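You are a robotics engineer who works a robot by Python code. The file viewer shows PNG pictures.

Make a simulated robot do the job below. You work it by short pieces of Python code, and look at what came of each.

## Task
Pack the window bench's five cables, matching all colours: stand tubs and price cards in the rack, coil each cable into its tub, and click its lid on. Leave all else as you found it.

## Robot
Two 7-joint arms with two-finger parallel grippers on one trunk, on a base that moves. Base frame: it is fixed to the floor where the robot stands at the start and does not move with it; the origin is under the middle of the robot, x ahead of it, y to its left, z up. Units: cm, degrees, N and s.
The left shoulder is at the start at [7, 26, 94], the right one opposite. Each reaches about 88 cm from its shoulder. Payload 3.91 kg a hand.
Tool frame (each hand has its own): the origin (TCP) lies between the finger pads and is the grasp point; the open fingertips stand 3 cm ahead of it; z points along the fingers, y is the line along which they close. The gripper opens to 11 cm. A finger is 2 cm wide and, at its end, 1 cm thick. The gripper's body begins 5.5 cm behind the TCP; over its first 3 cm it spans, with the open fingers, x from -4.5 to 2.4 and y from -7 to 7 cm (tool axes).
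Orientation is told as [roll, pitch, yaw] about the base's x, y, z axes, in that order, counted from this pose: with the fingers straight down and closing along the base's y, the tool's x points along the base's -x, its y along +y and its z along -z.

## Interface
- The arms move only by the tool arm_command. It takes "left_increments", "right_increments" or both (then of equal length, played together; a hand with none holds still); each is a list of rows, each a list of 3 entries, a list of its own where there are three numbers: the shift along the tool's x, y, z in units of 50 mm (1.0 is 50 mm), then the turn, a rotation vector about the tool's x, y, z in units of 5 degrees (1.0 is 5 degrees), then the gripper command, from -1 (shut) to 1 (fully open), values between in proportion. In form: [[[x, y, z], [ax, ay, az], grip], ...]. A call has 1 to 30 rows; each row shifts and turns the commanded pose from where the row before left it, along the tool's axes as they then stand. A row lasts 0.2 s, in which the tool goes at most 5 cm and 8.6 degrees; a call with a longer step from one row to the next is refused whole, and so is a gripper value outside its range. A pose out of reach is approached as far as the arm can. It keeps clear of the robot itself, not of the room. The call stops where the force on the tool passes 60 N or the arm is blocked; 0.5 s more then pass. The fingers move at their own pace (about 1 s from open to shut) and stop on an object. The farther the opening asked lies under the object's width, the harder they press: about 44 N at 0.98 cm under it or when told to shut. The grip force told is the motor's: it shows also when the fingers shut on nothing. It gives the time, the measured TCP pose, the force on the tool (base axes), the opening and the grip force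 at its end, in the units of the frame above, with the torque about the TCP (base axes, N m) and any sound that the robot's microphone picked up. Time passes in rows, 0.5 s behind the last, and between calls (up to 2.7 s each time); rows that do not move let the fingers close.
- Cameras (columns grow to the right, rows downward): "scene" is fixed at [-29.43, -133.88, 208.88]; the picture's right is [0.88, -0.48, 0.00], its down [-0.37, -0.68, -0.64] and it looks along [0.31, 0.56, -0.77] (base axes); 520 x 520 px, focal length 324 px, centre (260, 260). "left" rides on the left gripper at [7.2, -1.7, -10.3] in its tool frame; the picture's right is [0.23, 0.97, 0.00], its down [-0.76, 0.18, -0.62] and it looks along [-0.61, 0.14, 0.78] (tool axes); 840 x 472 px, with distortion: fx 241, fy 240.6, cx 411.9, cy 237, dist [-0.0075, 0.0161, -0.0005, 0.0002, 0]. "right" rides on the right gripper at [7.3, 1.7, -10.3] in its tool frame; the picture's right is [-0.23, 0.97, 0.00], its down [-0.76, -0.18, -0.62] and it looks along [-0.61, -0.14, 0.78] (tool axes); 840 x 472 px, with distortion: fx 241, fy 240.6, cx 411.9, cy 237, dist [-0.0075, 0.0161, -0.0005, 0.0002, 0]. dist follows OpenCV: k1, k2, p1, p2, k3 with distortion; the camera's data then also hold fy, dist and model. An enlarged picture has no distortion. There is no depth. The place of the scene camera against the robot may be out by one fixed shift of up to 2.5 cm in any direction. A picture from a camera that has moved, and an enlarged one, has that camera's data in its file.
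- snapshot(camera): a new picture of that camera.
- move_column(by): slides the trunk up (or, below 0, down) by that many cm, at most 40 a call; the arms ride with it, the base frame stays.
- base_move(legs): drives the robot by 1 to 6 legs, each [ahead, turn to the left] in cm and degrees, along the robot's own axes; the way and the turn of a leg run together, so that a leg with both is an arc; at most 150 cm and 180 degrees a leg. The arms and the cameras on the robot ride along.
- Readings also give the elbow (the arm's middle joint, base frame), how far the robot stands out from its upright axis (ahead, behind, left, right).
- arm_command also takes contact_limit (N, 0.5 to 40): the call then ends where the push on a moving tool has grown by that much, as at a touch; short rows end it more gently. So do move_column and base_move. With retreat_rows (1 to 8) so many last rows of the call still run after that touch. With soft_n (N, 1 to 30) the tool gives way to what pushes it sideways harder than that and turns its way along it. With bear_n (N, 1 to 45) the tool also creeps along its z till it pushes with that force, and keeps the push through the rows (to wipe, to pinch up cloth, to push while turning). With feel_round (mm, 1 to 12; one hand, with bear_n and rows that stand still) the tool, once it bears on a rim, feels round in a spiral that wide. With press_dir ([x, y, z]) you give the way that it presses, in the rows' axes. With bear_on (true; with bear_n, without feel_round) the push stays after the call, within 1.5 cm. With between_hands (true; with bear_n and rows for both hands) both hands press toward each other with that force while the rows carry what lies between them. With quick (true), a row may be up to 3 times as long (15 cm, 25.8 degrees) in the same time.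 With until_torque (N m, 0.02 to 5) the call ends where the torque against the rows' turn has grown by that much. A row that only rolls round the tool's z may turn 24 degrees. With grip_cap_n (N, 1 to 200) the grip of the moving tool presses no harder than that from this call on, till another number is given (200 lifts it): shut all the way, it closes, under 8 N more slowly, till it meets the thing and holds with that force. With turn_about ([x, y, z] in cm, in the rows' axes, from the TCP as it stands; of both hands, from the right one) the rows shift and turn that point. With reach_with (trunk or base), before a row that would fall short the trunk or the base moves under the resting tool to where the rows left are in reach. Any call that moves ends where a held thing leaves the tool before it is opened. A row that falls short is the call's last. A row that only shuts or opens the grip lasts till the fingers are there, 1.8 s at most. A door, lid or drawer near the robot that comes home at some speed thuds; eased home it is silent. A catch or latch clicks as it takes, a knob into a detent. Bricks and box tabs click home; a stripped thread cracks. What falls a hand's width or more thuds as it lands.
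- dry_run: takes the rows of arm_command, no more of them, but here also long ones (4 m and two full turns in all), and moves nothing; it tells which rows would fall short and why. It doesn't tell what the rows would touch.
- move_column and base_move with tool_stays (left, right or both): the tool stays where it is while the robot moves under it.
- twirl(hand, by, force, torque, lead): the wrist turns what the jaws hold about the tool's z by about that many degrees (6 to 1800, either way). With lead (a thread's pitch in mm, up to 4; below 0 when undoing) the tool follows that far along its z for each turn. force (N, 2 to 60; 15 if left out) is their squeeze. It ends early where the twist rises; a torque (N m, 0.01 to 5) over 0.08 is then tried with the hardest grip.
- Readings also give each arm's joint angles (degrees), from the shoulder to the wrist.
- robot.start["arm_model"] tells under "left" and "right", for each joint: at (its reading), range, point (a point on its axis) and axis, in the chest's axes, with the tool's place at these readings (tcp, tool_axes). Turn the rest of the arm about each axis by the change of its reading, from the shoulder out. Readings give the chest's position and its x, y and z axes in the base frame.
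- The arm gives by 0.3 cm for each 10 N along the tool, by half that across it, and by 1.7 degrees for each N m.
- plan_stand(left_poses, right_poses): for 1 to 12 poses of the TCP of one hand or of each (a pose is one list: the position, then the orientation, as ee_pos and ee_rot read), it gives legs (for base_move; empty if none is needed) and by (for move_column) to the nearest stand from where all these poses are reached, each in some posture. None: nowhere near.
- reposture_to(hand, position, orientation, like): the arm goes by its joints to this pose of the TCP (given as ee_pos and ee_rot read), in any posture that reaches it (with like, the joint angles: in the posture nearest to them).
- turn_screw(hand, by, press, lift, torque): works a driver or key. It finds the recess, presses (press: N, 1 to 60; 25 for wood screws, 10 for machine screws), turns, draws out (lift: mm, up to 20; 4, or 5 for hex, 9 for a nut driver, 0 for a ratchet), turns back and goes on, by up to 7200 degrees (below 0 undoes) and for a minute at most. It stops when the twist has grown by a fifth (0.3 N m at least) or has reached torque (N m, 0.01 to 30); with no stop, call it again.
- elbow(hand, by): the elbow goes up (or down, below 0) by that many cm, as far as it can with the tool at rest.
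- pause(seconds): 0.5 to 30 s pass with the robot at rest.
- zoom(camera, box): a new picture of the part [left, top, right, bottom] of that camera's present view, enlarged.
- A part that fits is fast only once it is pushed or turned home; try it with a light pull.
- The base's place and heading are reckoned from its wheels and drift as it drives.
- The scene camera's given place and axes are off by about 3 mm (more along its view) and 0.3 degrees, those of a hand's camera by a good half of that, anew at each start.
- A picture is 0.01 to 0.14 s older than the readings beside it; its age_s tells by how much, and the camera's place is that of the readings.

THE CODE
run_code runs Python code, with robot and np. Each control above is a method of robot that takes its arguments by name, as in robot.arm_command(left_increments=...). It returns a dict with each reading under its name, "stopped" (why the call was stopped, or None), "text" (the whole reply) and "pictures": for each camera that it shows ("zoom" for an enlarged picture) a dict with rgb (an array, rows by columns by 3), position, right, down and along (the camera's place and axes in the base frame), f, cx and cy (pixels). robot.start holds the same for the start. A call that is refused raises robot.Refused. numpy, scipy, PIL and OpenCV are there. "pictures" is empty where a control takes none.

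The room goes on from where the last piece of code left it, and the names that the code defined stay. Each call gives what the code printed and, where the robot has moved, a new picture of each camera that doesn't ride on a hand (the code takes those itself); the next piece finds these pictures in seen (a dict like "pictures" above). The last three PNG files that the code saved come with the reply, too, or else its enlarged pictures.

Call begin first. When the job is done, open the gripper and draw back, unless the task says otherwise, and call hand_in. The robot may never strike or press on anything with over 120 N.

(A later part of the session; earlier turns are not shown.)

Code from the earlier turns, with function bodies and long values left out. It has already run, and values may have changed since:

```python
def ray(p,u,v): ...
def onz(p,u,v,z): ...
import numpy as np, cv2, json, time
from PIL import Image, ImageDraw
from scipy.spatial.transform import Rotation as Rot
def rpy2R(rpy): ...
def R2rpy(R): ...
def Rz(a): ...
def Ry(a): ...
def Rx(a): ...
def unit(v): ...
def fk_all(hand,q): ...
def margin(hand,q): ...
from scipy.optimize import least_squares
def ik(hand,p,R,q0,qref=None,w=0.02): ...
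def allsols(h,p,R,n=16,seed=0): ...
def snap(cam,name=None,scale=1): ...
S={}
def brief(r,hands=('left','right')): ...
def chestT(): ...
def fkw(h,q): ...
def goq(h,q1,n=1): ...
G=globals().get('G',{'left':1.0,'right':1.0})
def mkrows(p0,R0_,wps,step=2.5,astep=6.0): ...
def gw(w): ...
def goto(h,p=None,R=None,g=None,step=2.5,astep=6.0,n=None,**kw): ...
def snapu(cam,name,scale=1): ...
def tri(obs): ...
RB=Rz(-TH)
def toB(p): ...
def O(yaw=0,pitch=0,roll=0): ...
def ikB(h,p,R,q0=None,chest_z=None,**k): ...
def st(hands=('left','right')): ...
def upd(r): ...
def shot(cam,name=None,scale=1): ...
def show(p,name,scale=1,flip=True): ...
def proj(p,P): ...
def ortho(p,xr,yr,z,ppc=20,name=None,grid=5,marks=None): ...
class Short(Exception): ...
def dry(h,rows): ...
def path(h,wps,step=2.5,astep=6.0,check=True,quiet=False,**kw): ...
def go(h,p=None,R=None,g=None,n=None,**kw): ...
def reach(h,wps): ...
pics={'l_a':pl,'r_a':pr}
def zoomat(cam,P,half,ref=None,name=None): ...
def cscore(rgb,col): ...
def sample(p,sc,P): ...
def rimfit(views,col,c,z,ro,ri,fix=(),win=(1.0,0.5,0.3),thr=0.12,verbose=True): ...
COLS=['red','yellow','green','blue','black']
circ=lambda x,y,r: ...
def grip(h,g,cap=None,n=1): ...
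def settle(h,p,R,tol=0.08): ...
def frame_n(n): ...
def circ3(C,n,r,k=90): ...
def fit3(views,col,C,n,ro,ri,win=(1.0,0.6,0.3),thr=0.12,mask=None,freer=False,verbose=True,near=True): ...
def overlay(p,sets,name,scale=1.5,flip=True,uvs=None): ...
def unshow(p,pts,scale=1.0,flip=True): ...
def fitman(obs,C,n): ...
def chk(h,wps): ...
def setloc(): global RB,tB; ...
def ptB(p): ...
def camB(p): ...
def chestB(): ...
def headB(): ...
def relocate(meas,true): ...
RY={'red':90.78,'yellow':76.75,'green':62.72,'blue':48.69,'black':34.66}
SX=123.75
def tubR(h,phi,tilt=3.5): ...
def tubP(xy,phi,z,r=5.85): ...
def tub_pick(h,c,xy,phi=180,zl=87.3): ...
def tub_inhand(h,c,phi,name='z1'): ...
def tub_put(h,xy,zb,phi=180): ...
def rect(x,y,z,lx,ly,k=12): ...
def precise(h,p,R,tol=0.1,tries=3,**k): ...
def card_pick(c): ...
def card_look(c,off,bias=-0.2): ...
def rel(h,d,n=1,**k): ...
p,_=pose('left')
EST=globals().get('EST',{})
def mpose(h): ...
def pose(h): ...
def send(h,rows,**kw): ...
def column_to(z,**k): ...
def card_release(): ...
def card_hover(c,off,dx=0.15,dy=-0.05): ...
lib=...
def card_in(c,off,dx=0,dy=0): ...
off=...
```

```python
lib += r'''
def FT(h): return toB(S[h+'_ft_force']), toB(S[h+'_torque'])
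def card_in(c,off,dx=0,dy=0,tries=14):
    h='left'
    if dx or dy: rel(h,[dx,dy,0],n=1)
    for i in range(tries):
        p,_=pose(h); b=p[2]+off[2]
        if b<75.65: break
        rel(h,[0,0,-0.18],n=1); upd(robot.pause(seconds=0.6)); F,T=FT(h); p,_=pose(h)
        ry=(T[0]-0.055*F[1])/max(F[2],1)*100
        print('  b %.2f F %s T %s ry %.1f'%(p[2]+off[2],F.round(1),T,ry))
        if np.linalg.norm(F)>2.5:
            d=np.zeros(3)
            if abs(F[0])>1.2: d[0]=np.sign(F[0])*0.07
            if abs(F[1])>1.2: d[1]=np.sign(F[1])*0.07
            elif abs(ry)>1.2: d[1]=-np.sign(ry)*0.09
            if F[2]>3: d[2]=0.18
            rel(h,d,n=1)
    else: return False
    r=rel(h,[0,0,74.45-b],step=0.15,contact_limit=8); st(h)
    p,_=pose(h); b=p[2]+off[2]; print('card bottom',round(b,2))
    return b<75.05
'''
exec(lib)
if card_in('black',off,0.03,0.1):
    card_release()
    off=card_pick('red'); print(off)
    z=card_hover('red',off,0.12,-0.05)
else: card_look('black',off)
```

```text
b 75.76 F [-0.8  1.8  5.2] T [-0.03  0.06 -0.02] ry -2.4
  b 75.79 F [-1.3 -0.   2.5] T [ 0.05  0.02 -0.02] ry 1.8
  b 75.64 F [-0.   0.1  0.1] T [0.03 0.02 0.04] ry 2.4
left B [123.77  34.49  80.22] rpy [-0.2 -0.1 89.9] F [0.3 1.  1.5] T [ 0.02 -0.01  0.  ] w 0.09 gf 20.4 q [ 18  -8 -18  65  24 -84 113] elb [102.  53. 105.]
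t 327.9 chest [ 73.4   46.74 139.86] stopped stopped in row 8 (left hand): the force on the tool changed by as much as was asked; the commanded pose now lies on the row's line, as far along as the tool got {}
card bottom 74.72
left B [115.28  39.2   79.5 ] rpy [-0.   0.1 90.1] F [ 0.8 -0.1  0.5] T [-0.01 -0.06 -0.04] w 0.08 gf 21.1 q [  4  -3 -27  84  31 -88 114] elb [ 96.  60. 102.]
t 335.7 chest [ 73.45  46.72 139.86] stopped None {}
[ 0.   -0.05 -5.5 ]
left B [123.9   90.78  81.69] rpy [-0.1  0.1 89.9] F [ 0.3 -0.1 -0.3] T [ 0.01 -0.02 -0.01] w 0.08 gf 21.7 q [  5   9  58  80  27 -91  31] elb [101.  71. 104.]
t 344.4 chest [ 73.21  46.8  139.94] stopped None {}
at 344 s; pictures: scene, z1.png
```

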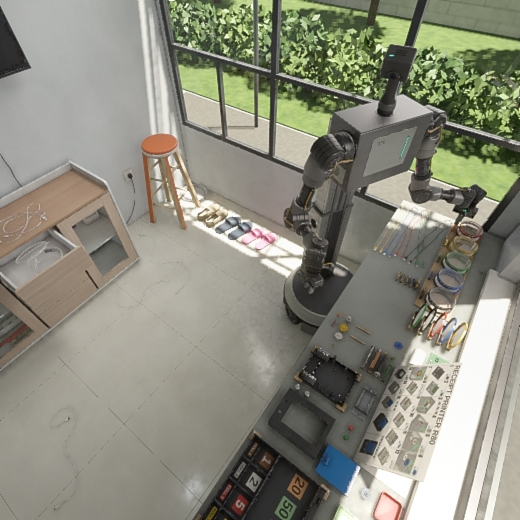

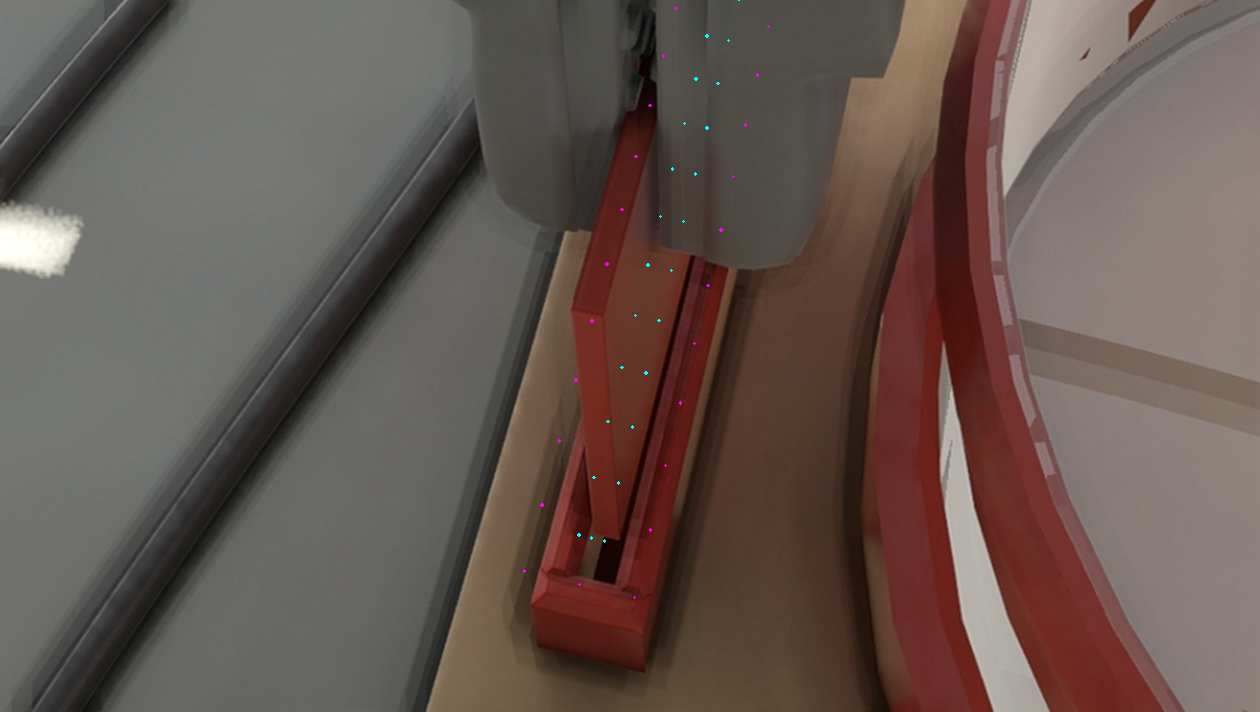

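```python
if card_in('red',off,0.0,-0.1):
    card_release()
    off=card_pick('blue'); print(off)
    z=card_hover('blue',off,0.12,-0.1)
else: card_look('red',off)
```

```text
b 76.00 F [-0.1 -0.5  0. ] T [ 0.   -0.01 -0.02] ry 3.4
  b 75.86 F [-0.2 -0.2 -0.3] T [ 0.   -0.01  0.02] ry 1.6
  b 75.72 F [-0.6 -0.  -0.1] T [0.01 0.07 0.04] ry 1.7
  b 75.52 F [-0.1  0.3 -0.3] T [-0.02  0.03 -0.01] ry -3.2
left B [123.93  90.61  80.05] rpy [-0.2  0.3 89.8] F [-0.9 -0.2  7.8] T [-0.06  0.08  0.  ] w 0.08 gf 22.4 q [  6   9  60  77  27 -88  30] elb [101.  70. 103.]
t 351.1 chest [ 73.31  46.77 139.79] stopped None {}
card bottom 74.55
left B [117.69  39.16  79.45] rpy [ 0.1 -0.  90. ] F [ 1.1 -0.9  0.4] T [-0.02 -0.02 -0.01] w 0.06 gf 44.2 q [  7  -5 -24  79  37 -87 105] elb [ 97.  58. 103.]
t 362.9 chest [ 73.34  46.81 139.96] stopped None {}
[ 0.    0.01 -5.45]
left B [123.89  48.54  81.65] rpy [ 0. -0. 90.] F [-0.   1.3  0. ] T [-0.01 -0.    0.02] w 0.06 gf 44.1 q [  6   0 -11  86  38 -92  90] elb [ 99.  62. 103.]
t 368.4 chest [ 73.35  46.81 139.96] stopped None {}
at 368 s; pictures: scene, z1.png
```

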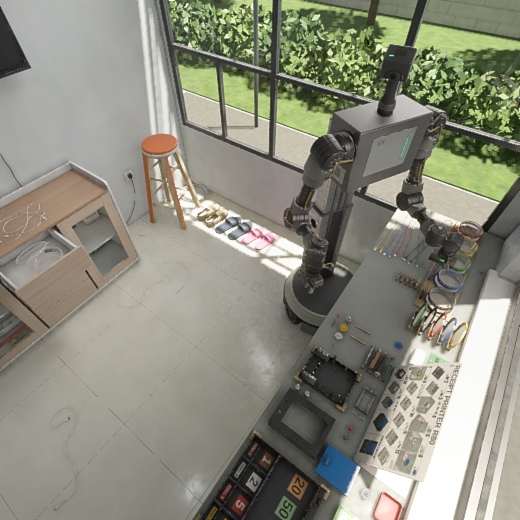

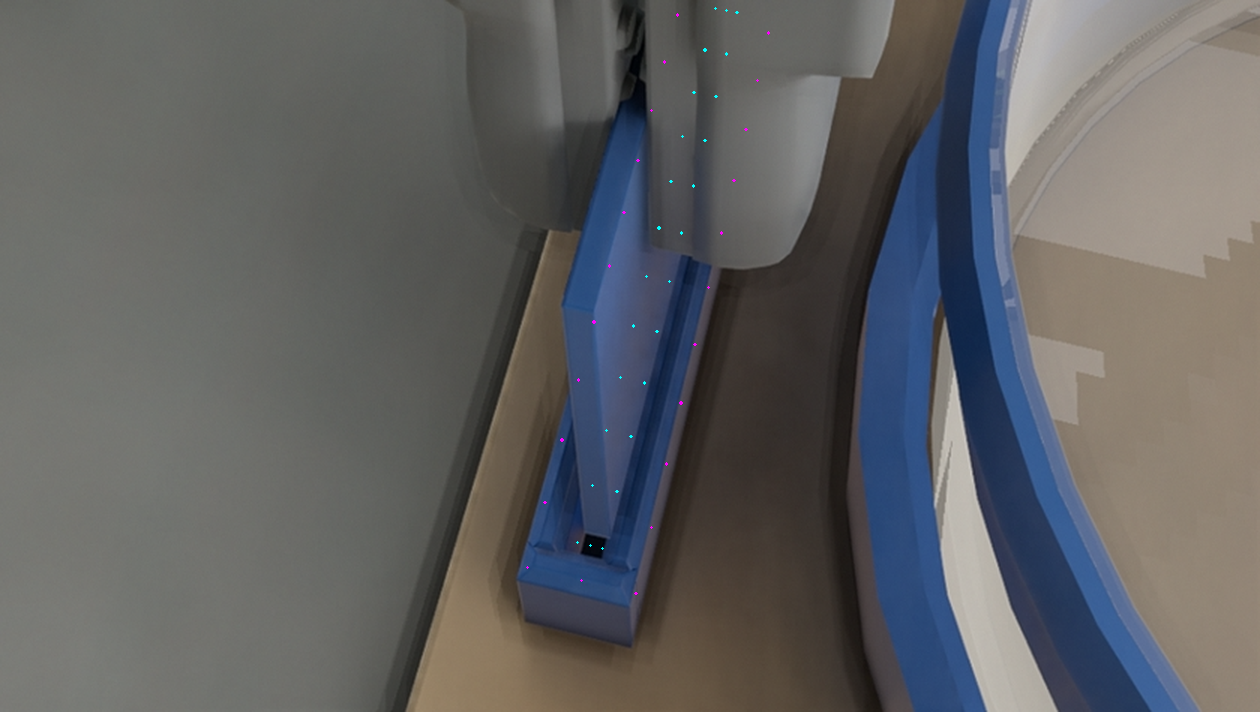

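```python
if card_in('blue',off,0.0,0.0):
    card_release()
    off=card_pick('yellow'); print(off)
    z=card_hover('yellow',off,0.12,-0.1)
else: card_look('blue',off)
```

```text
b 75.99 F [-0.4 -0.5 -0.4] T [0.01 0.03 0.  ] ry 3.2
  b 75.84 F [ 0.4 -0.2  0.5] T [ 0.02 -0.    0.02] ry 3.5
  b 75.68 F [-0.8 -0.4 -0.2] T [0.   0.01 0.03] ry 2.6
  b 75.50 F [-0.8  0.3  0.7] T [ 0.02 -0.   -0.01] ry 0.7
left B [123.89  48.59  79.99] rpy [-0.  0. 90.] F [-0.2  1.3  4.3] T [-0.09  0.02  0.  ] w 0.06 gf 44.3 q [  6  -2  -8  83  37 -89  89] elb [ 99.  61. 103.]
t 374.8 chest [ 73.23  46.7  139.84] stopped None {}
card bottom 74.53
left B [120.06  39.17  79.51] rpy [-0. -0. 90.] F [0.2 0.7 0.1] T [-0.01 -0.03 -0.02] w 0.09 gf 17.1 q [ 10  -6 -20  75  39 -86 100] elb [ 98.  57. 103.]
t 383.1 chest [ 73.32  46.78 139.95] stopped None {}
[ 0.   -0.01 -5.51]
left B [123.87  76.63  81.69] rpy [-0.  0. 90.] F [-0.3  0.8 -0.5] T [-0.    0.04  0.01] w 0.09 gf 17.1 q [  0   3  33  91  42 -94  43] elb [ 96.  67. 102.]
t 391.0 chest [ 73.39  46.7  139.86] stopped None {}
at 391 s; pictures: scene, z1.png
```

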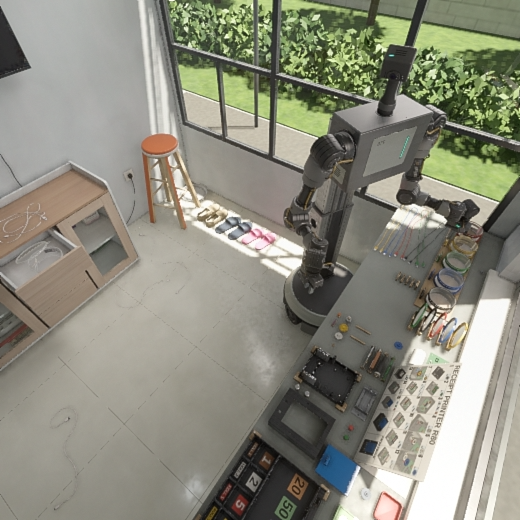

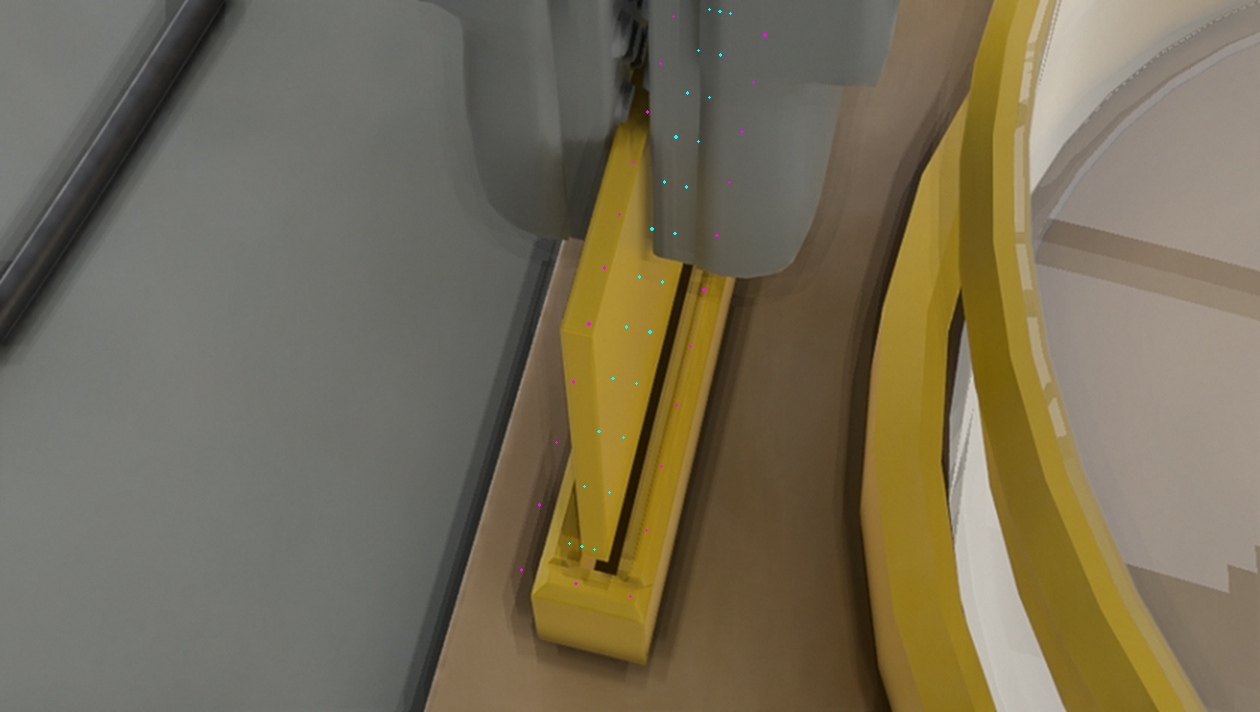

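```python
if card_in('yellow',off,0.08,0.08):
    card_release()
    column_to(142.8)
    go('left',[112,66,88],O(45),g=1)
    go('left',[112,66,88],O(0,-10))
    pl=shot('left','l',1.5)
    go('left',[108,60,92],O(90))
    pics['cabA']=shot('left','l2',1.5)
else: card_look('yellow',off)
```

```text
b 76.03 F [ 0.1 -0.2 -0.1] T [ 0.01 -0.04 -0.03] ry 2.3
  b 75.82 F [-0.7  0.   0.7] T [-0.03 -0.01 -0.01] ry -2.8
  b 75.65 F [ 0.1 -0.   0.3] T [ 0.01  0.05 -0.01] ry 0.8
left B [123.91  76.61  80.21] rpy [ 0.  -0.1 90. ] F [0.1 0.  3.2] T [ 0.02 -0.   -0.02] w 0.09 gf 16.8 q [  1   1  36  88  41 -90  41] elb [ 97.  66. 102.]
t 397.2 chest [ 73.33  46.68 139.85] stopped stopped in row 8 (left hand): the force on the tool changed by as much as was asked; the commanded pose now lies on the row's line, as far along as the tool got {}
card bottom 74.7
at 409 s; pictures: scene, l.png, l2.png
```

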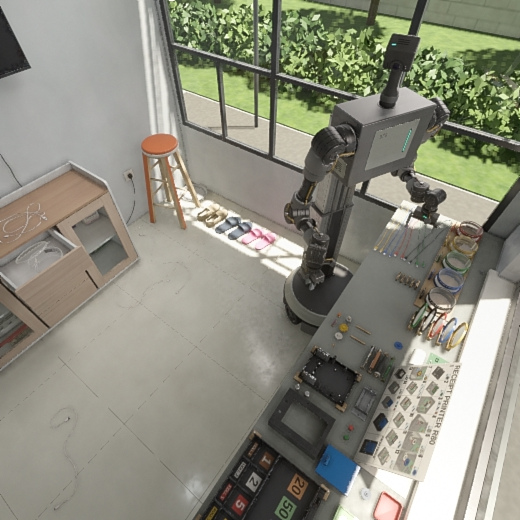

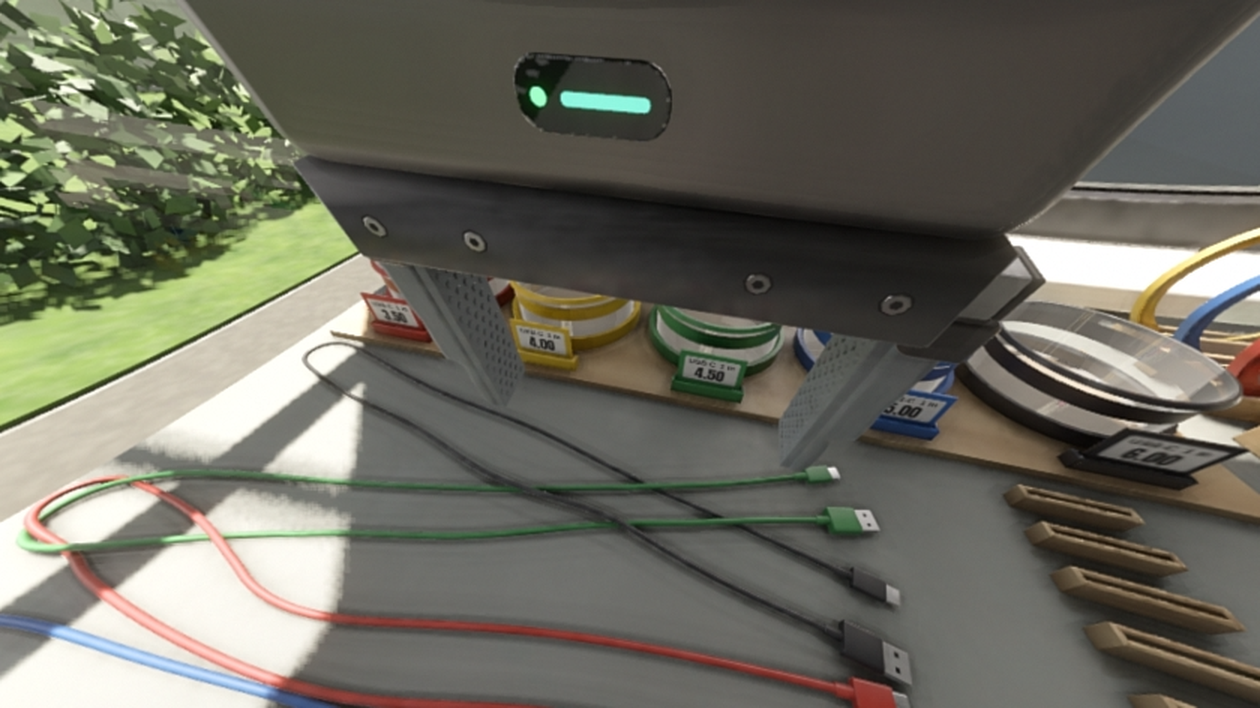

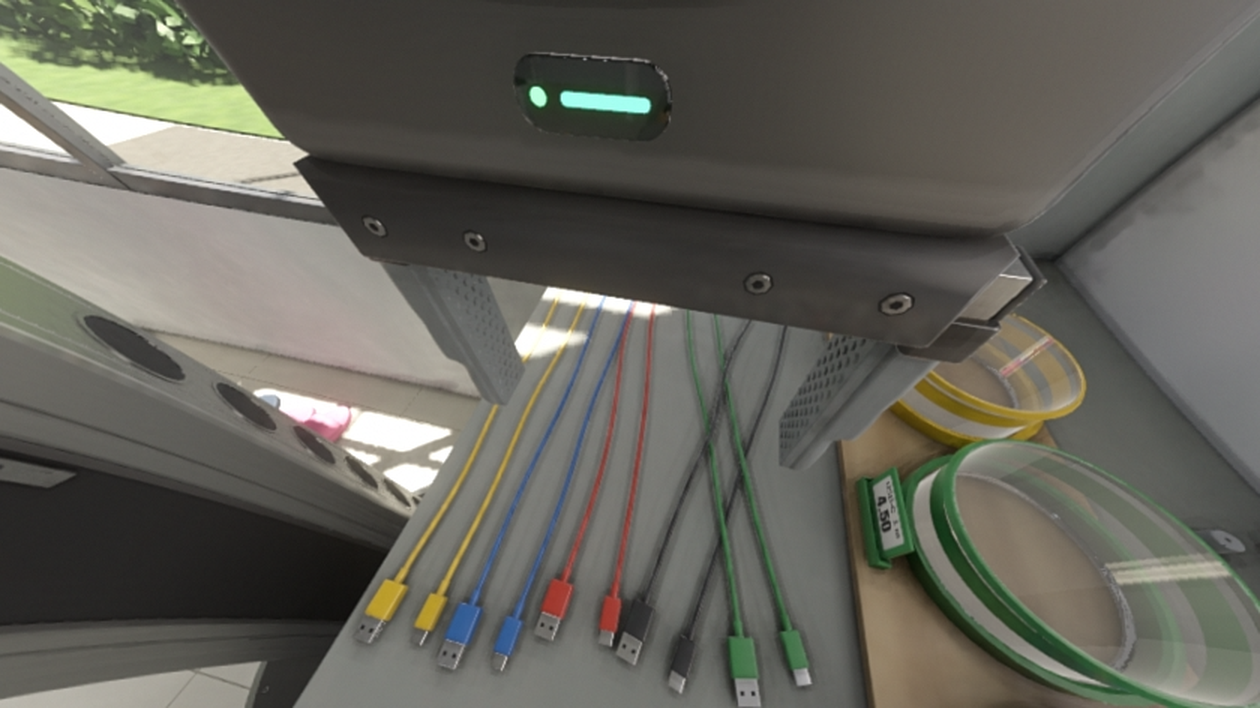

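```python
pa=pics['cabA']
zoomat('left',[113,64,74.3],130,pa,'z1')
go('left',[108,87,86],O(90))
pb=shot('left'); pics['cabB']=pb
zoomat('left',[106,91,74.3],110,pb,'z2')
a=ortho(pa,(88,124),(48,100),74.15,22,'o1',grid=5); b=ortho(pb,(88,124),(48,100),74.15,22,'o2',grid=5)
A1=np.array(Image.open('o1.png')); B1=np.array(Image.open('o2.png')); k=int((100-77.5)*22); A1[:,:k]=B1[:,:k]; Image.fromarray(A1).save('o1.png'); os.remove('o2.png')
```

```text
Traceback (most recent call last):
  File "code69", line 8, in <module>
    A1=np.array(Image.open('o1.png')); B1=np.array(Image.open('o2.png')); k=int((100-77.5)*22); A1[:,:k]=B1[:,:k]; Image.fromarray(A1).save('o1.png'); os.remove('o2.png')
                                                                                                                                                       ^^
NameError: name 'os' is not defined. Did you forget to import 'os'?
at 412 s; pictures: scene, z2.png, o2.png, o1.png
```

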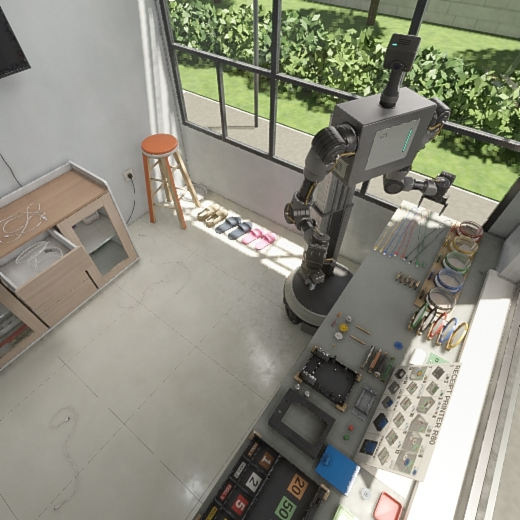

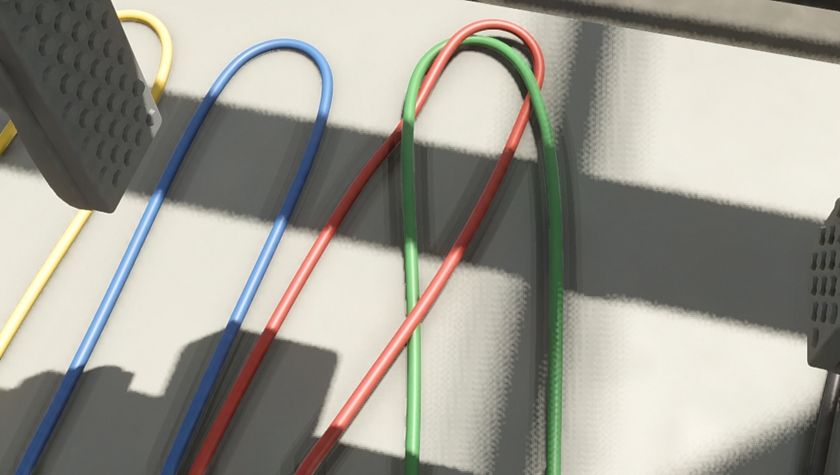

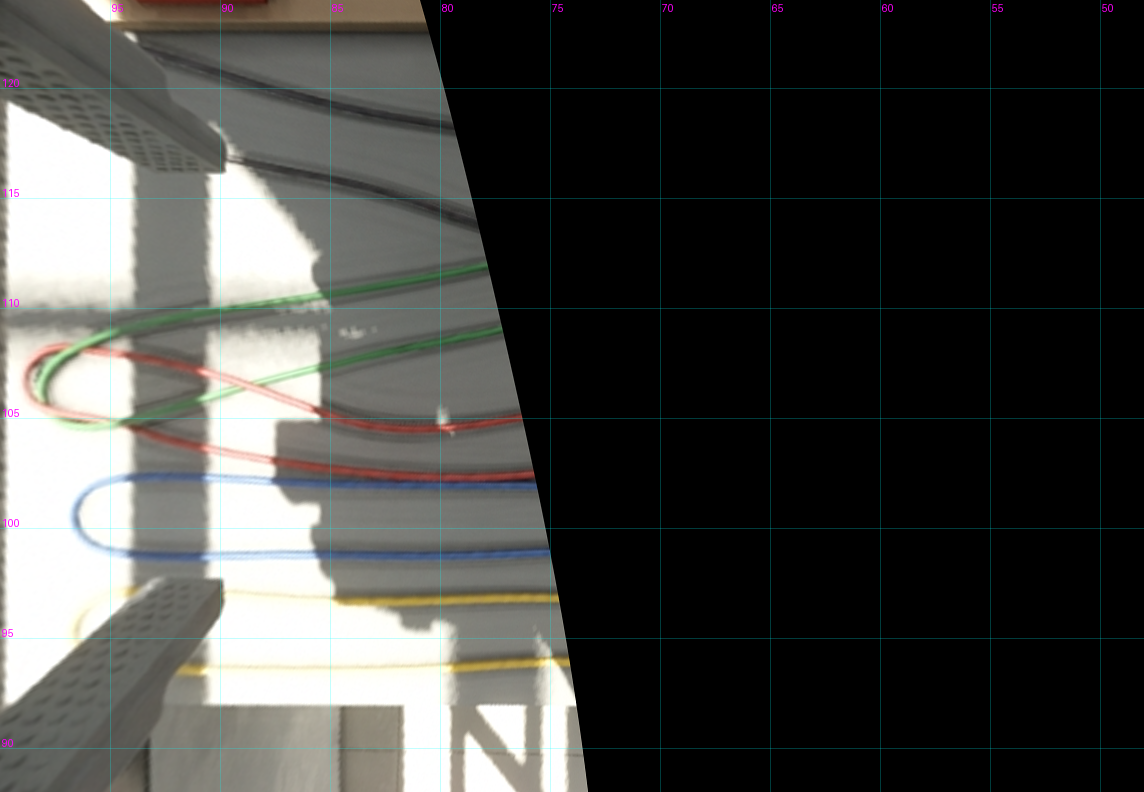

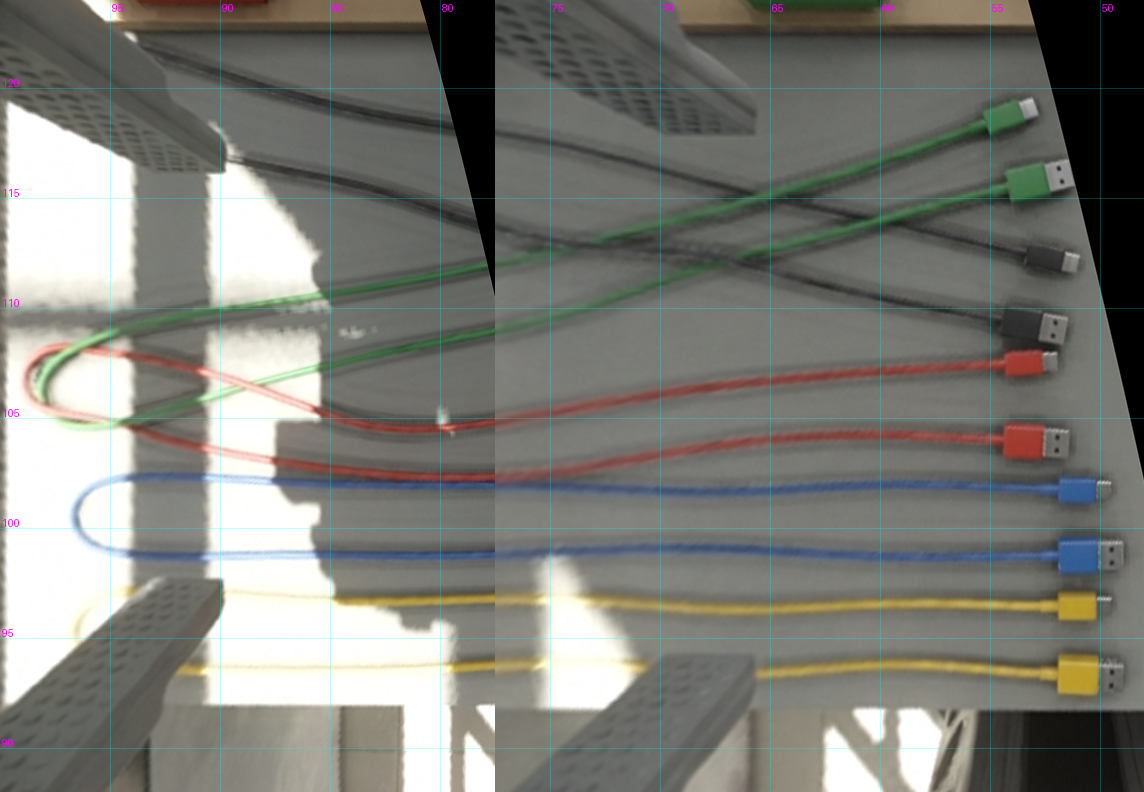

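```python
lib += r'''
import os
SCOFF=globals().get('SCOFF',np.zeros(3))
def camS(p):
    q=dict(p); R=Rz(63.1)
    for k in ('right','down','along'): q[k]=R@np.array(p[k],float)
    q['position']=R@np.array(p['position'],float)+SCOFF; return q
def szoom(P,half,name=None,scale=1):
    ref=dict(robot.start['pictures']['scene']); ref.update(right=np.array([0.877,-0.4805,0]),down=np.array([-0.3707,-0.6767,-0.6361]),along=np.array([0.3056,0.5579,-0.7716]))
    u,v=proj(camS(ref),P)[0]; u=np.clip(u,half,520-half); v=np.clip(v,half,520-half)
    z=camS(robot.zoom(camera='scene',box=[int(u-half),int(v-half),int(u+half),int(v+half)])['pictures']['zoom'])
    if name: show(z,name,scale,flip=False)
    return z
'''
exec(lib)
z=szoom([130,62,78],50)
TC={c:np.array([132.1,RY[c]-0.1,80.0]) for c in COLS}
overlay(z,[np.vstack([circ3(TC[c],[0,0,1],6.0,40) for c in COLS]),np.vstack([rect(123.85,RY[c]-.1,78.8,0.0,5.0,3) for c in COLS])],'z1',scale=2,flip=False)
print(z['position'])
```

```text
[106.14 -86.83 208.88]
at 412 s; pictures: z1.png
```

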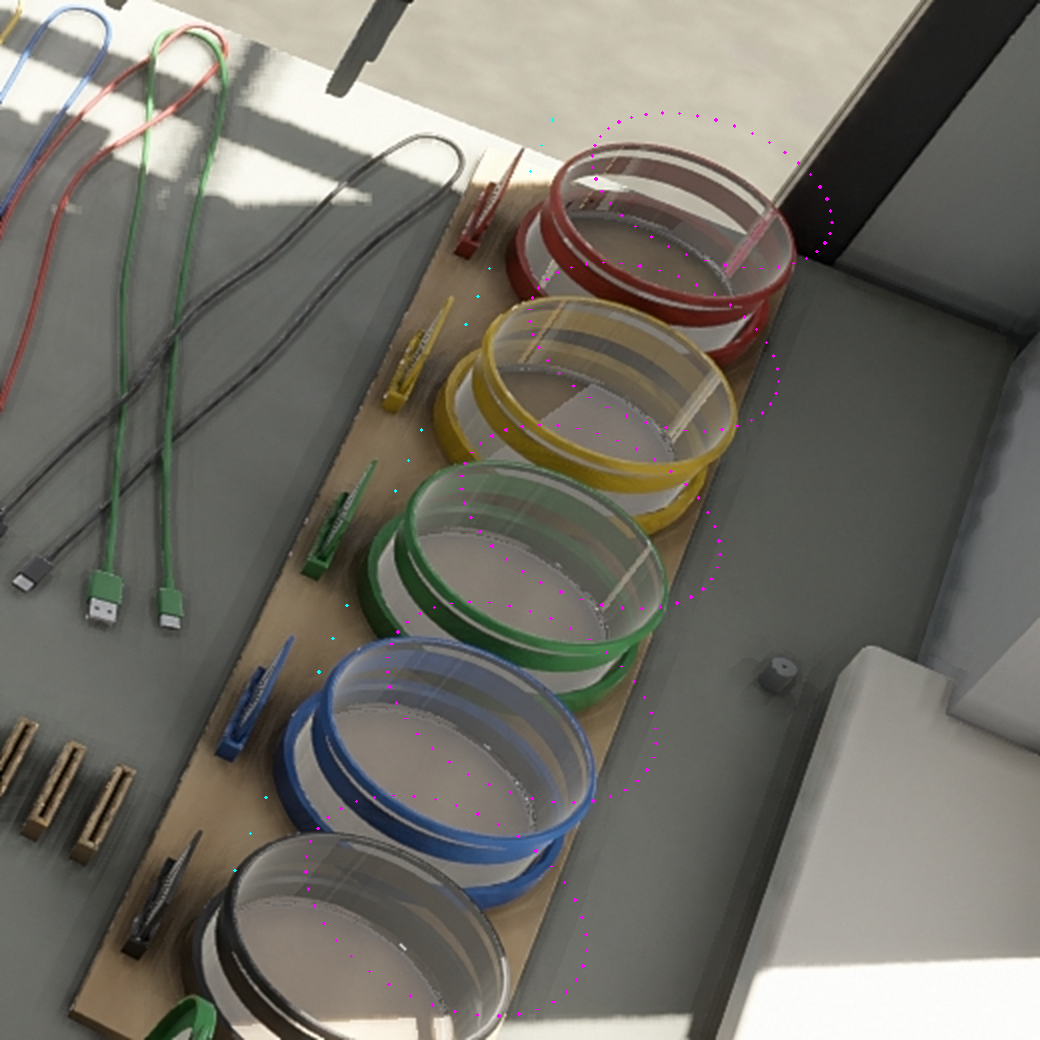

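```python
uv=unshow(z,[(522,149),(452,297),(376,461),(292,637),(200,831)],2,flip=False)
Pw=np.array([[123.85,RY[c]+2.4,78.8] for c in COLS])
def rs_(x):
    q=dict(z); q['position']=z['position']+x; return (proj(q,Pw)-uv).ravel()
s=least_squares(rs_,np.zeros(3)); print(s.x,s.fun.round(1)); SCOFF=SCOFF+s.x
z=szoom([130,62,78],50)
overlay(z,[np.vstack([circ3(TC[c],[0,0,1],6.0,40) for c in COLS])],'z1',scale=1.6,flip=False)
q=np.array([-20,10,-30,110,0,-80,-60.])
for P,yaw,pit in [([93.3,51.2,77.2],-90,0),([97,56,86],-70,0),([112,64,92],-20,-25),([126,68,110],0,-60),([134,68,135],0,-90),([130,68,155],0,-105),([118,66,176],0,-125),([115,66,186],0,-130),([130,77,183],10,-105),([132,77,176],10,-100),([128,77,150],10,-95),([128,77,135],10,-90),([128,77,115],10,-90),([128,77,95],10,-90),([128,77,85],10,-30),([128,77,79],10,0)]:
    q,ep,er,pts=ikB('left',P,O(yaw,pit),q0=q); print(P,yaw,pit,q.round(0),round(ep,1),round(er,1),'elb',pts[3].round(0),'wr',pts[5].round(0))
```

```text
[ 1.52  4.37 -0.77] [-5.6 -2.8 -3.3 -0.9 -0.8 -0.5  2.4  1.2  6.   2.4]
[93.3, 51.2, 77.2] -90 0 [-11.  23. -56. 100. -10. -75.   7.] 0.0 0.0 elb [ 93.  80. 107.] wr [93. 51. 96.]
[97, 56, 86] -70 0 [-21.  25. -50. 121.  38. -88. -26.] 0.0 0.0 elb [ 88.  84. 109.] wr [ 97.  56. 105.]
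[112, 64, 92] -20 -25 [-15.  57. -52. 129.  19. -66.  60.] 0.0 0.0 elb [102.  95. 120.] wr [104.  67. 109.]
[126, 68, 110] 0 -60 [-23.  16.  -2. 142.  48. -60. -12.] 0.0 0.0 elb [ 86.  81. 108.] wr [110.  68. 120.]
[134, 68, 135] 0 -90 [  5.  13.  26. 144.   0. -62.   9.] 2.9 3.2 elb [102.  73. 107.] wr [118.  68. 133.]
[130, 68, 155] 0 -105 [  63.    1.   35.  144.    0. -100.  -32.] 6.3 4.2 elb [124.  53. 128.] wr [117.  69. 154.]
[118, 66, 176] 0 -125 [ 101.   -7.   30.  144.  -36. -108.  -12.] 3.7 1.1 elb [123.  47. 152.] wr [105.  66. 168.]
[115, 66, 186] 0 -130 [ 112.   -7.   27.  137.  -46. -108.   -2.] 0.5 2.7 elb [120.  48. 159.] wr [102.  66. 173.]
[130, 77, 183] 10 -105 [  99.   36.    1.  118.    0. -108.   -7.] 0.5 2.2 elb [128.  73. 151.] wr [113.  74. 177.]
[132, 77, 176] 10 -100 [  86.   36.    9.  126.    0. -108.   -7.] 0.9 4.3 elb [129.  73. 144.] wr [115.  74. 171.]
[128, 77, 150] 10 -95 [  66.    8.   52.  144.    0. -108.  -43.] 7.6 4.2 elb [126.  57. 129.] wr [116.  77. 151.]
[128, 77, 135] 10 -90 [ 123.   16.  137.  144.    1. -108. -153.] 7.5 0.4 elb [125.  63. 160.] wr [116.  76. 133.]
[128, 77, 115] 10 -90 [  69.   -7.  111.  140.   74. -108. -164.] 2.5 14.8 elb [122.  49. 128.] wr [112.  73. 121.]
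[128, 77, 95] 10 -90 [  62.   14.  147.  105.   44. -108. -172.] 3.1 22.6 elb [124.  62. 124.] wr [112.  79. 103.]
[128, 77, 85] 10 -30 [  61.   -2.  138.   98.   14.  -57. -125.] 0.0 0.0 elb [121.  53. 122.] wr [119.  75. 101.]
[128, 77, 79] 10 0 [  47.    2.  107.   67.   58.  -33. -119.] 0.0 0.0 elb [118.  58. 117.] wr [128.  77.  98.]
at 412 s; pictures: z1.png
```

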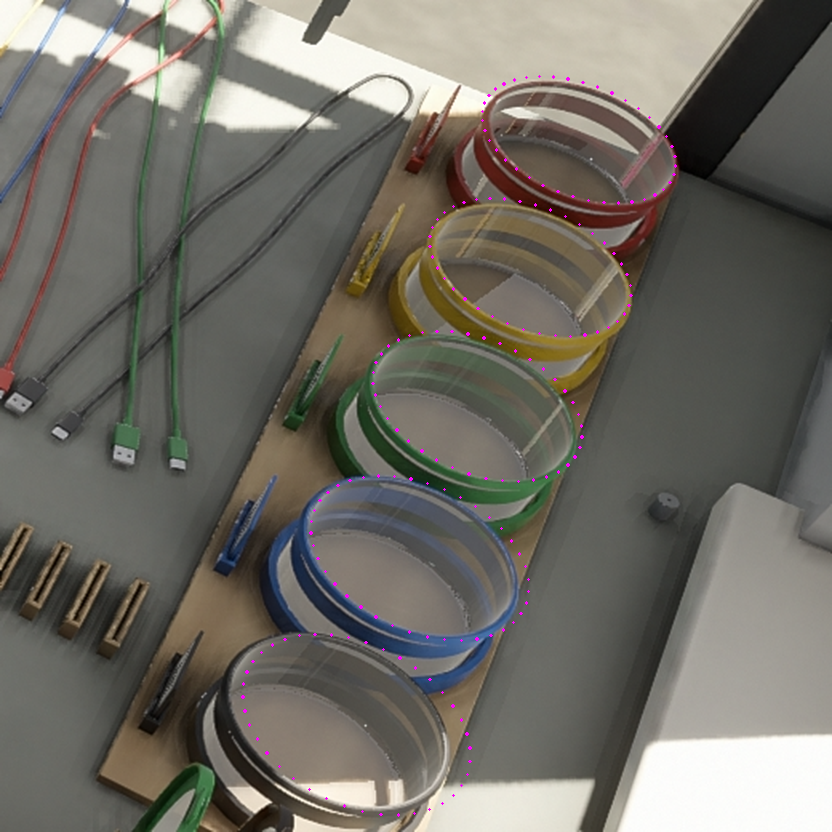

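```python
lib += r'''
def drive(legs,**k):
    EST.clear(); r=upd(robot.base_move(legs=legs,**k)); 
    x,y,_=S['robot x, y, heading']; print('base B',ptB([x,y,0])[:2],'heading',round(headB(),1),'stopped',r['stopped'],'stands out',r['stands out']); return r
def reloc_tubs(cols,h='left',z=90,true=None,x=124):
    meas=[]; 
    for c in cols:
        go(h,[x,min(RY[c]+1,86),z],O(0),quiet=True); p=shot(h)
        f=rimfit([p],c,(132.0,RY[c]),80.0,6.02,5.74,fix=('z','ri','ro'),win=(2.0,1.0,0.5,0.3)); meas.append((f['x'],f['y']))
    return meas
'''
exec(lib)
go('left',[108,66,88],O(30),g=gw(9)); go('left',[118,62,88],O(0))
m0=reloc_tubs(['blue','green','yellow','red'],z=88)
TC0=dict(zip(['blue','green','yellow','red'],m0))
go('left',[112,44,88],O(-20))
drive([[0,27.6],[-13,0],[0,-18]]); st()
```

```text
blue {'x': 131.8, 'y': 48.61, 'z': 80.0, 'ro': 6.02, 'ri': 5.74} n [59] med 0.035
green {'x': 131.74, 'y': 62.54, 'z': 80.0, 'ro': 6.02, 'ri': 5.74} n [43] med 0.044
yellow {'x': 131.97, 'y': 76.68, 'z': 80.0, 'ro': 6.02, 'ri': 5.74} n [55] med 0.085
red {'x': 131.72, 'y': 90.8, 'z': 80.0, 'ro': 6.02, 'ri': 5.74} n [44] med 0.017
base B [59.7  46.94] heading -17.8 stopped None stands out [40.3, 28.4, 33.9, 45.6]
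left B [98.79 50.75 87.91] rpy [  0.2   0.  -10.3] F [-0.2 -0.4  0.8] T [0.03 0.03 0.02] w 8.95 gf 0.0 q [  -4    4  -25  105   10 -100   23] elb [ 76.  69. 105.]
right B [74.72 -0.05 91.81] rpy [   0.     0.1 -108.4] F [-0.6  0.2 -0.5] T [ 0.01 -0.02  0.  ] w 2.55 gf 0.1 q [ -15    8   12  118   37 -107   45] elb [ 51.  16. 106.]
t 429.4 chest [ 60.13  46.94 142.8 ] stopped None {}
at 429 s; pictures: scene
```

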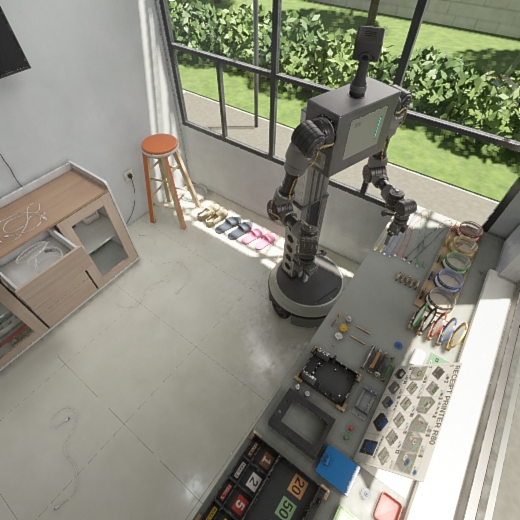

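```python
go('left',[118,50,88],O(0))
m1=reloc_tubs(['blue','green','yellow','red'],z=88)
relocate(m1,m0); print(headB(),chestB()[0])
go('left',[128,78,88],O(0)); pl=shot('left','l',1.5)
rimfit([pl],'yellow',(132.0,RY['yellow']),80.0,6.02,5.74,fix=('z','ri'));
```

```text
blue {'x': 131.66, 'y': 48.51, 'z': 80.0, 'ro': 6.02, 'ri': 5.74} n [53] med 0.034
green {'x': 131.68, 'y': 62.48, 'z': 80.0, 'ro': 6.02, 'ri': 5.74} n [40] med 0.035
yellow {'x': 131.82, 'y': 76.5, 'z': 80.0, 'ro': 6.02, 'ri': 5.74} n [54] med 0.089
red {'x': 131.87, 'y': 90.54, 'z': 80.0, 'ro': 6.02, 'ri': 5.74} n [43] med 0.018
relocate: turn 0.32 shift at marks [0.05 0.15] res [[0.03, 0.05], [0.03, 0.09], [-0.14, -0.03], [0.09, -0.12]]
-17.35226325395636 [ 60.31  46.56 142.9 ]
yellow {'x': 131.79, 'y': 76.71, 'z': 80.0, 'ro': 6.14, 'ri': 5.74} n [75] med 0.021
at 438 s; pictures: scene, l.png
```

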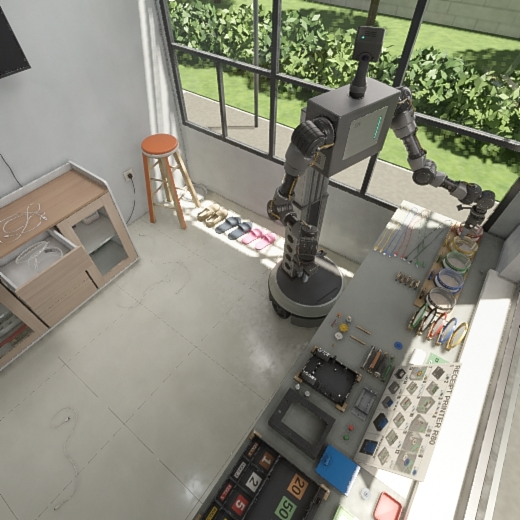

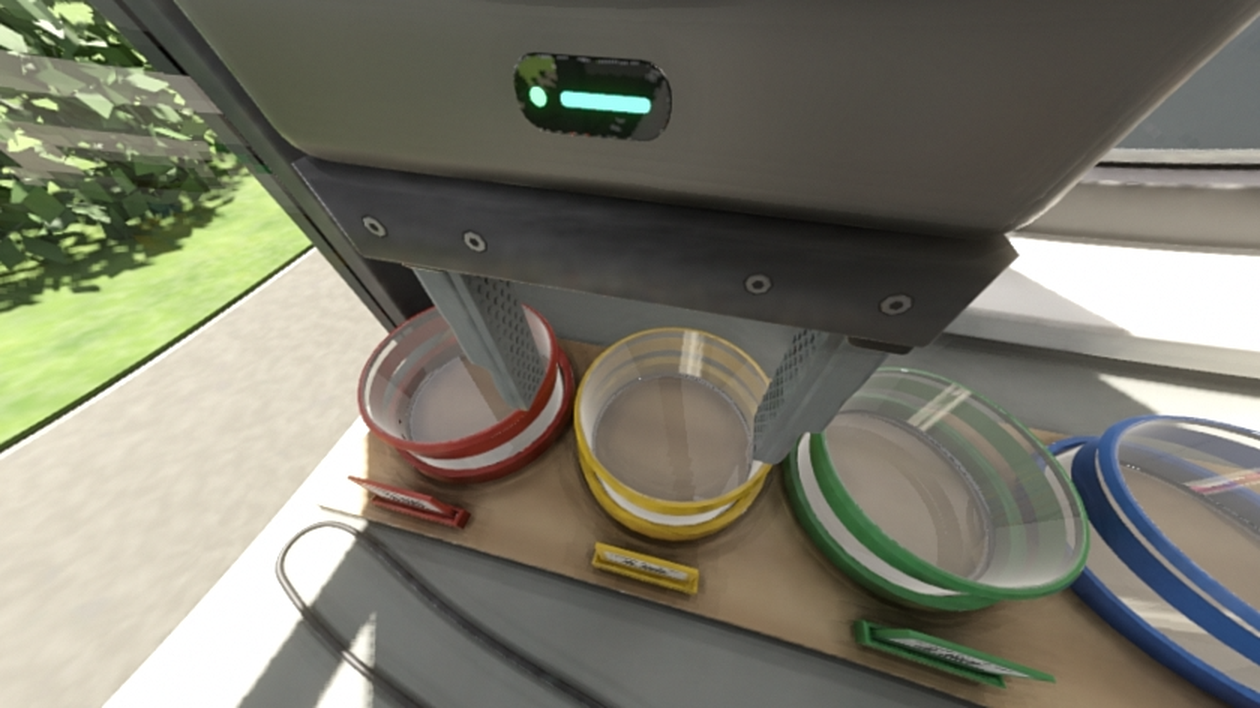

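```python
up=[([93.3,51.2,77.2],-90,0),([96,53,86],-90,-10),([104,52,100],-85,-45),([110,50,120],-80,-75),([112,50,140],-75,-90),([110,52,160],-65,-105),([108,56,178],-45,-115),([110,60,186],-25,-120),([130,77,183],5,-105),([132,77,176],5,-100),([128,77,150],5,-95),([128,77,135],5,-90),([128,77,115],5,-90),([128,77,95],5,-90),([128,77,85],5,-30)]
q=np.array([-10,5,-20,100,0,-80,-60.])
for P,yaw,pit in up:
    q,ep,er,pts=ikB('left',P,O(yaw,pit),q0=q,qref=q); print(P,yaw,pit,q.round(0),round(ep,1),round(er,1),'elb',pts[3].round(0),'wr',pts[5].round(0))
print(chk('left',[([105,55,86],O(-45)),([93.3,51.2,84],O(-90))]+[(P,O(y,p)) for P,y,p in up]))
```

```text
[93.3, 51.2, 77.2] -90 0 [-10.   4. -26.  90.   7. -79. -53.] 0.0 0.0 elb [ 71.  71. 105.] wr [93. 51. 96.]
[96, 53, 86] -90 -10 [-15.  -7.  -9. 108.  22. -90. -88.] 0.0 0.0 elb [ 67.  66. 106.] wr [ 96.  56. 105.]
[104, 52, 100] -85 -45 [  -2.   -7.  -10.  123.   79. -108. -130.] 1.5 13.0 elb [ 75.  64. 105.] wr [ 99.  62. 115.]
[110, 50, 120] -80 -75 [  14.   -2.  -21.  144.   84. -108.  -97.] 3.6 24.0 elb [ 85.  63. 107.] wr [ 99.  61. 128.]
[112, 50, 140] -75 -90 [  39.   -4.  -19.  144.   84. -108.  -76.] 5.6 22.4 elb [ 99.  58. 116.] wr [102.  60. 141.]
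[110, 52, 160] -65 -105 [  68.    2.  -20.  144.   84. -108.  -51.] 4.1 14.0 elb [109.  59. 131.] wr [101.  62. 155.]
[108, 56, 178] -45 -115 [  96.   18.  -30.  135.   84. -108.  -33.] 0.8 6.1 elb [112.  68. 149.] wr [ 96.  66. 168.]
[110, 60, 186] -25 -120 [ 106.   20.  -30.  120.   78. -106.  -39.] 0.0 0.0 elb [111.  70. 156.] wr [ 95.  67. 177.]
[130, 77, 183] 5 -105 [ 96.  13.   5.  92.  45. -79. -53.] 0.0 0.0 elb [112.  67. 150.] wr [112.  75. 178.]
[132, 77, 176] 5 -100 [ 88.  16.   3.  97.  50. -82. -53.] 0.0 0.0 elb [113.  68. 145.] wr [113.  75. 173.]
[128, 77, 150] 5 -95 [ 54.   3.  20. 130.  56. -82. -70.] 0.0 0.0 elb [106.  63. 123.] wr [109.  75. 148.]
[128, 77, 135] 5 -90 [  53.   -7.   37.  131.   84.  -88. -116.] 1.3 6.0 elb [104.  57. 122.] wr [108.  77. 138.]
[128, 77, 115] 5 -90 [  94.    7.  147.  111.   27. -102. -172.] 0.8 5.6 elb [112.  64. 143.] wr [109.  78. 116.]
[128, 77, 95] 5 -90 [  67.   11.  147.   80.   32.  -96. -172.] 3.0 18.9 elb [109.  68. 126.] wr [109.  82. 100.]
[128, 77, 85] 5 -30 [  71.    6.  147.   67.   17.  -25. -147.] 0.0 0.0 elb [109.  64. 128.] wr [119.  76. 101.]
(True, 'every row is in reach')
at 438 s; pictures: scene
```

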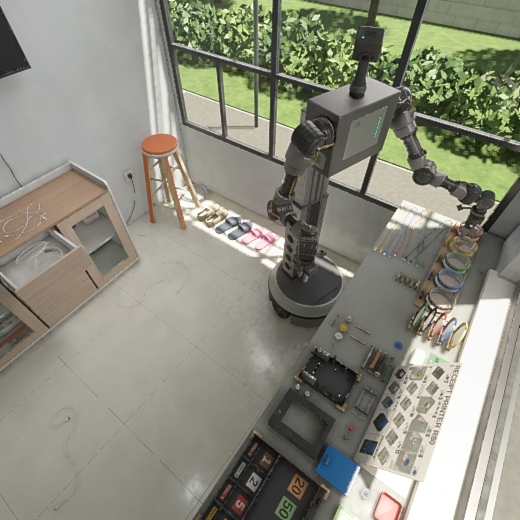

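```python
lib += r'''
def track(h,wps,q0=None,chest_z=None,ds=4,verbose=True):
    """follow poses with a pull toward the elbow-down posture"""
    q=np.array(S[h+'_joint angles'] if q0 is None else q0,float); p,R=wps[0]; p=np.array(p,float); out=[]
    for P,R1 in wps:
        P=np.array(P,float); rv=Rot.from_matrix(R.T@R1).as_rotvec(); n=max(1,int(np.linalg.norm(P-p)/ds),int(np.degrees(np.linalg.norm(rv))/10))
        for s in np.linspace(0,1,n+1)[1:]:
            ref=q.copy(); ref[4]*=0.7; ref[1]+=0.3*(10-ref[1])
            q,ep,er,pts=ikB(h,p+(P-p)*s,R@Rot.from_rotvec(rv*s).as_matrix(),q0=q,qref=ref,chest_z=chest_z)
        p,R=P,R1; out.append(q)
        if verbose: print(P,R2rpy(R1).round(0),q.round(0),'m',margin(h,q).min().round(0),'e',round(ep,1),round(er,1),'elb',pts[3].round(0))
    return out
'''
exec(lib)
up=[([93.3,51.2,77.2],-90,0),([97,53,86],-75,-5),([108,54,96],-45,-35),([120,54,112],-28,-65),([125,55,130],-22,-85),([125,55,148],-20,-100),([120,57,166],-18,-115),([112,60,181],-15,-130),([112,62,187],-12,-130),([130,77,185],5,-110),([132,77,176],5,-105),([128,77,150],5,-97),([128,77,135],5,-90),([128,77,115],5,-90),([128,77,95],5,-90),([128,77,85],5,-30)]
track('left',[(P,O(y,p)) for P,y,p in up],q0=[-10,5,-20,100,0,-80,-60.]);
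```

```text
[93.3 51.2 77.2] [  0.   0. -90.] [-10.   4. -26.  90.   7. -79. -53.] m 11.0 e 0.0 0.0 elb [ 71.  71. 105.]
[97. 53. 86.] [  0.  -5. -75.] [-12.  -0. -14. 107.   8. -92. -51.] m 7.0 e 0.0 0.0 elb [ 70.  70. 105.]
[108.  54.  96.] [  0. -35. -45.] [   2.   -7.   -8.  116.   84.  -95. -104.] m 0.0 e 1.1 4.6 elb [ 77.  63. 106.]
[120.  54. 112.] [  0. -65. -28.] [ 17.  -7.  -6. 127.  84. -89. -89.] m 0.0 e 2.2 10.3 elb [ 87.  60. 108.]
[125.  55. 130.] [  0. -85. -22.] [ 33.  -7.  -5. 133.  84. -85. -86.] m 0.0 e 1.6 7.6 elb [ 95.  58. 113.]
[125.  55. 148.] [-180.  -80.  160.] [ 51.  -7.  -7. 135.  84. -82. -84.] m 0.0 e 0.6 3.0 elb [103.  55. 122.]
[120.  57. 166.] [180. -65. 162.] [ 65.  -7.  -2. 134.  47. -82. -50.] m 0.0 e 0.0 0.0 elb [107.  54. 130.]
[112.  60. 181.] [180. -50. 165.] [ 83.   2.  -1. 130.  13. -83. -12.] m 9.0 e 0.0 0.0 elb [111.  59. 141.]
[112.  62. 187.] [-180.  -50.  168.] [ 92.   4.  -0. 121.  10. -83. -11.] m 11.0 e 0.0 0.0 elb [111.  61. 147.]
[130.  77. 185.] [-180.  -70. -175.] [ 93.  19.   7.  93.   4. -76. -13.] m 26.0 e 0.0 0.0 elb [112.  71. 148.]
[132.  77. 176.] [-180.  -75. -175.] [ 81.  18.  12. 102.   4. -78. -13.] m 25.0 e 0.0 0.0 elb [113.  70. 140.]
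[128.  77. 150.] [-180.  -83. -175.] [  66.   -7.   31.  129.   73.  -81. -106.] m 0.0 e 0.0 0.1 elb [108.  56. 130.]
code75:17: UserWarning: Gimbal lock detected. Setting third angle to zero since it is not possible to uniquely determine all angles.
  track('left',[(P,O(y,p)) for P,y,p in up],q0=[-10,5,-20,100,0,-80,-60.]);
[128.  77. 135.] [  5. -90.   0.] [  53.   -7.   37.  131.   84.  -88. -116.] m 0.0 e 1.3 6.0 elb [104.  57. 122.]
[128.  77. 115.] [  5. -90.   0.] [  94.    7.  147.  111.   27. -102. -172.] m 0.0 e 0.8 5.6 elb [112.  64. 143.]
[128.  77.  95.] [  5. -90.   0.] [  67.   11.  147.   80.   32.  -96. -172.] m 0.0 e 3.0 18.9 elb [109.  68. 126.]
[128.  77.  85.] [  0. -30.   5.] [  63.   -3.  124.   66.   23.  -31. -125.] m 4.0 e 0.0 0.0 elb [106.  60. 124.]
at 438 s; pictures: none, as the robot has not moved
```

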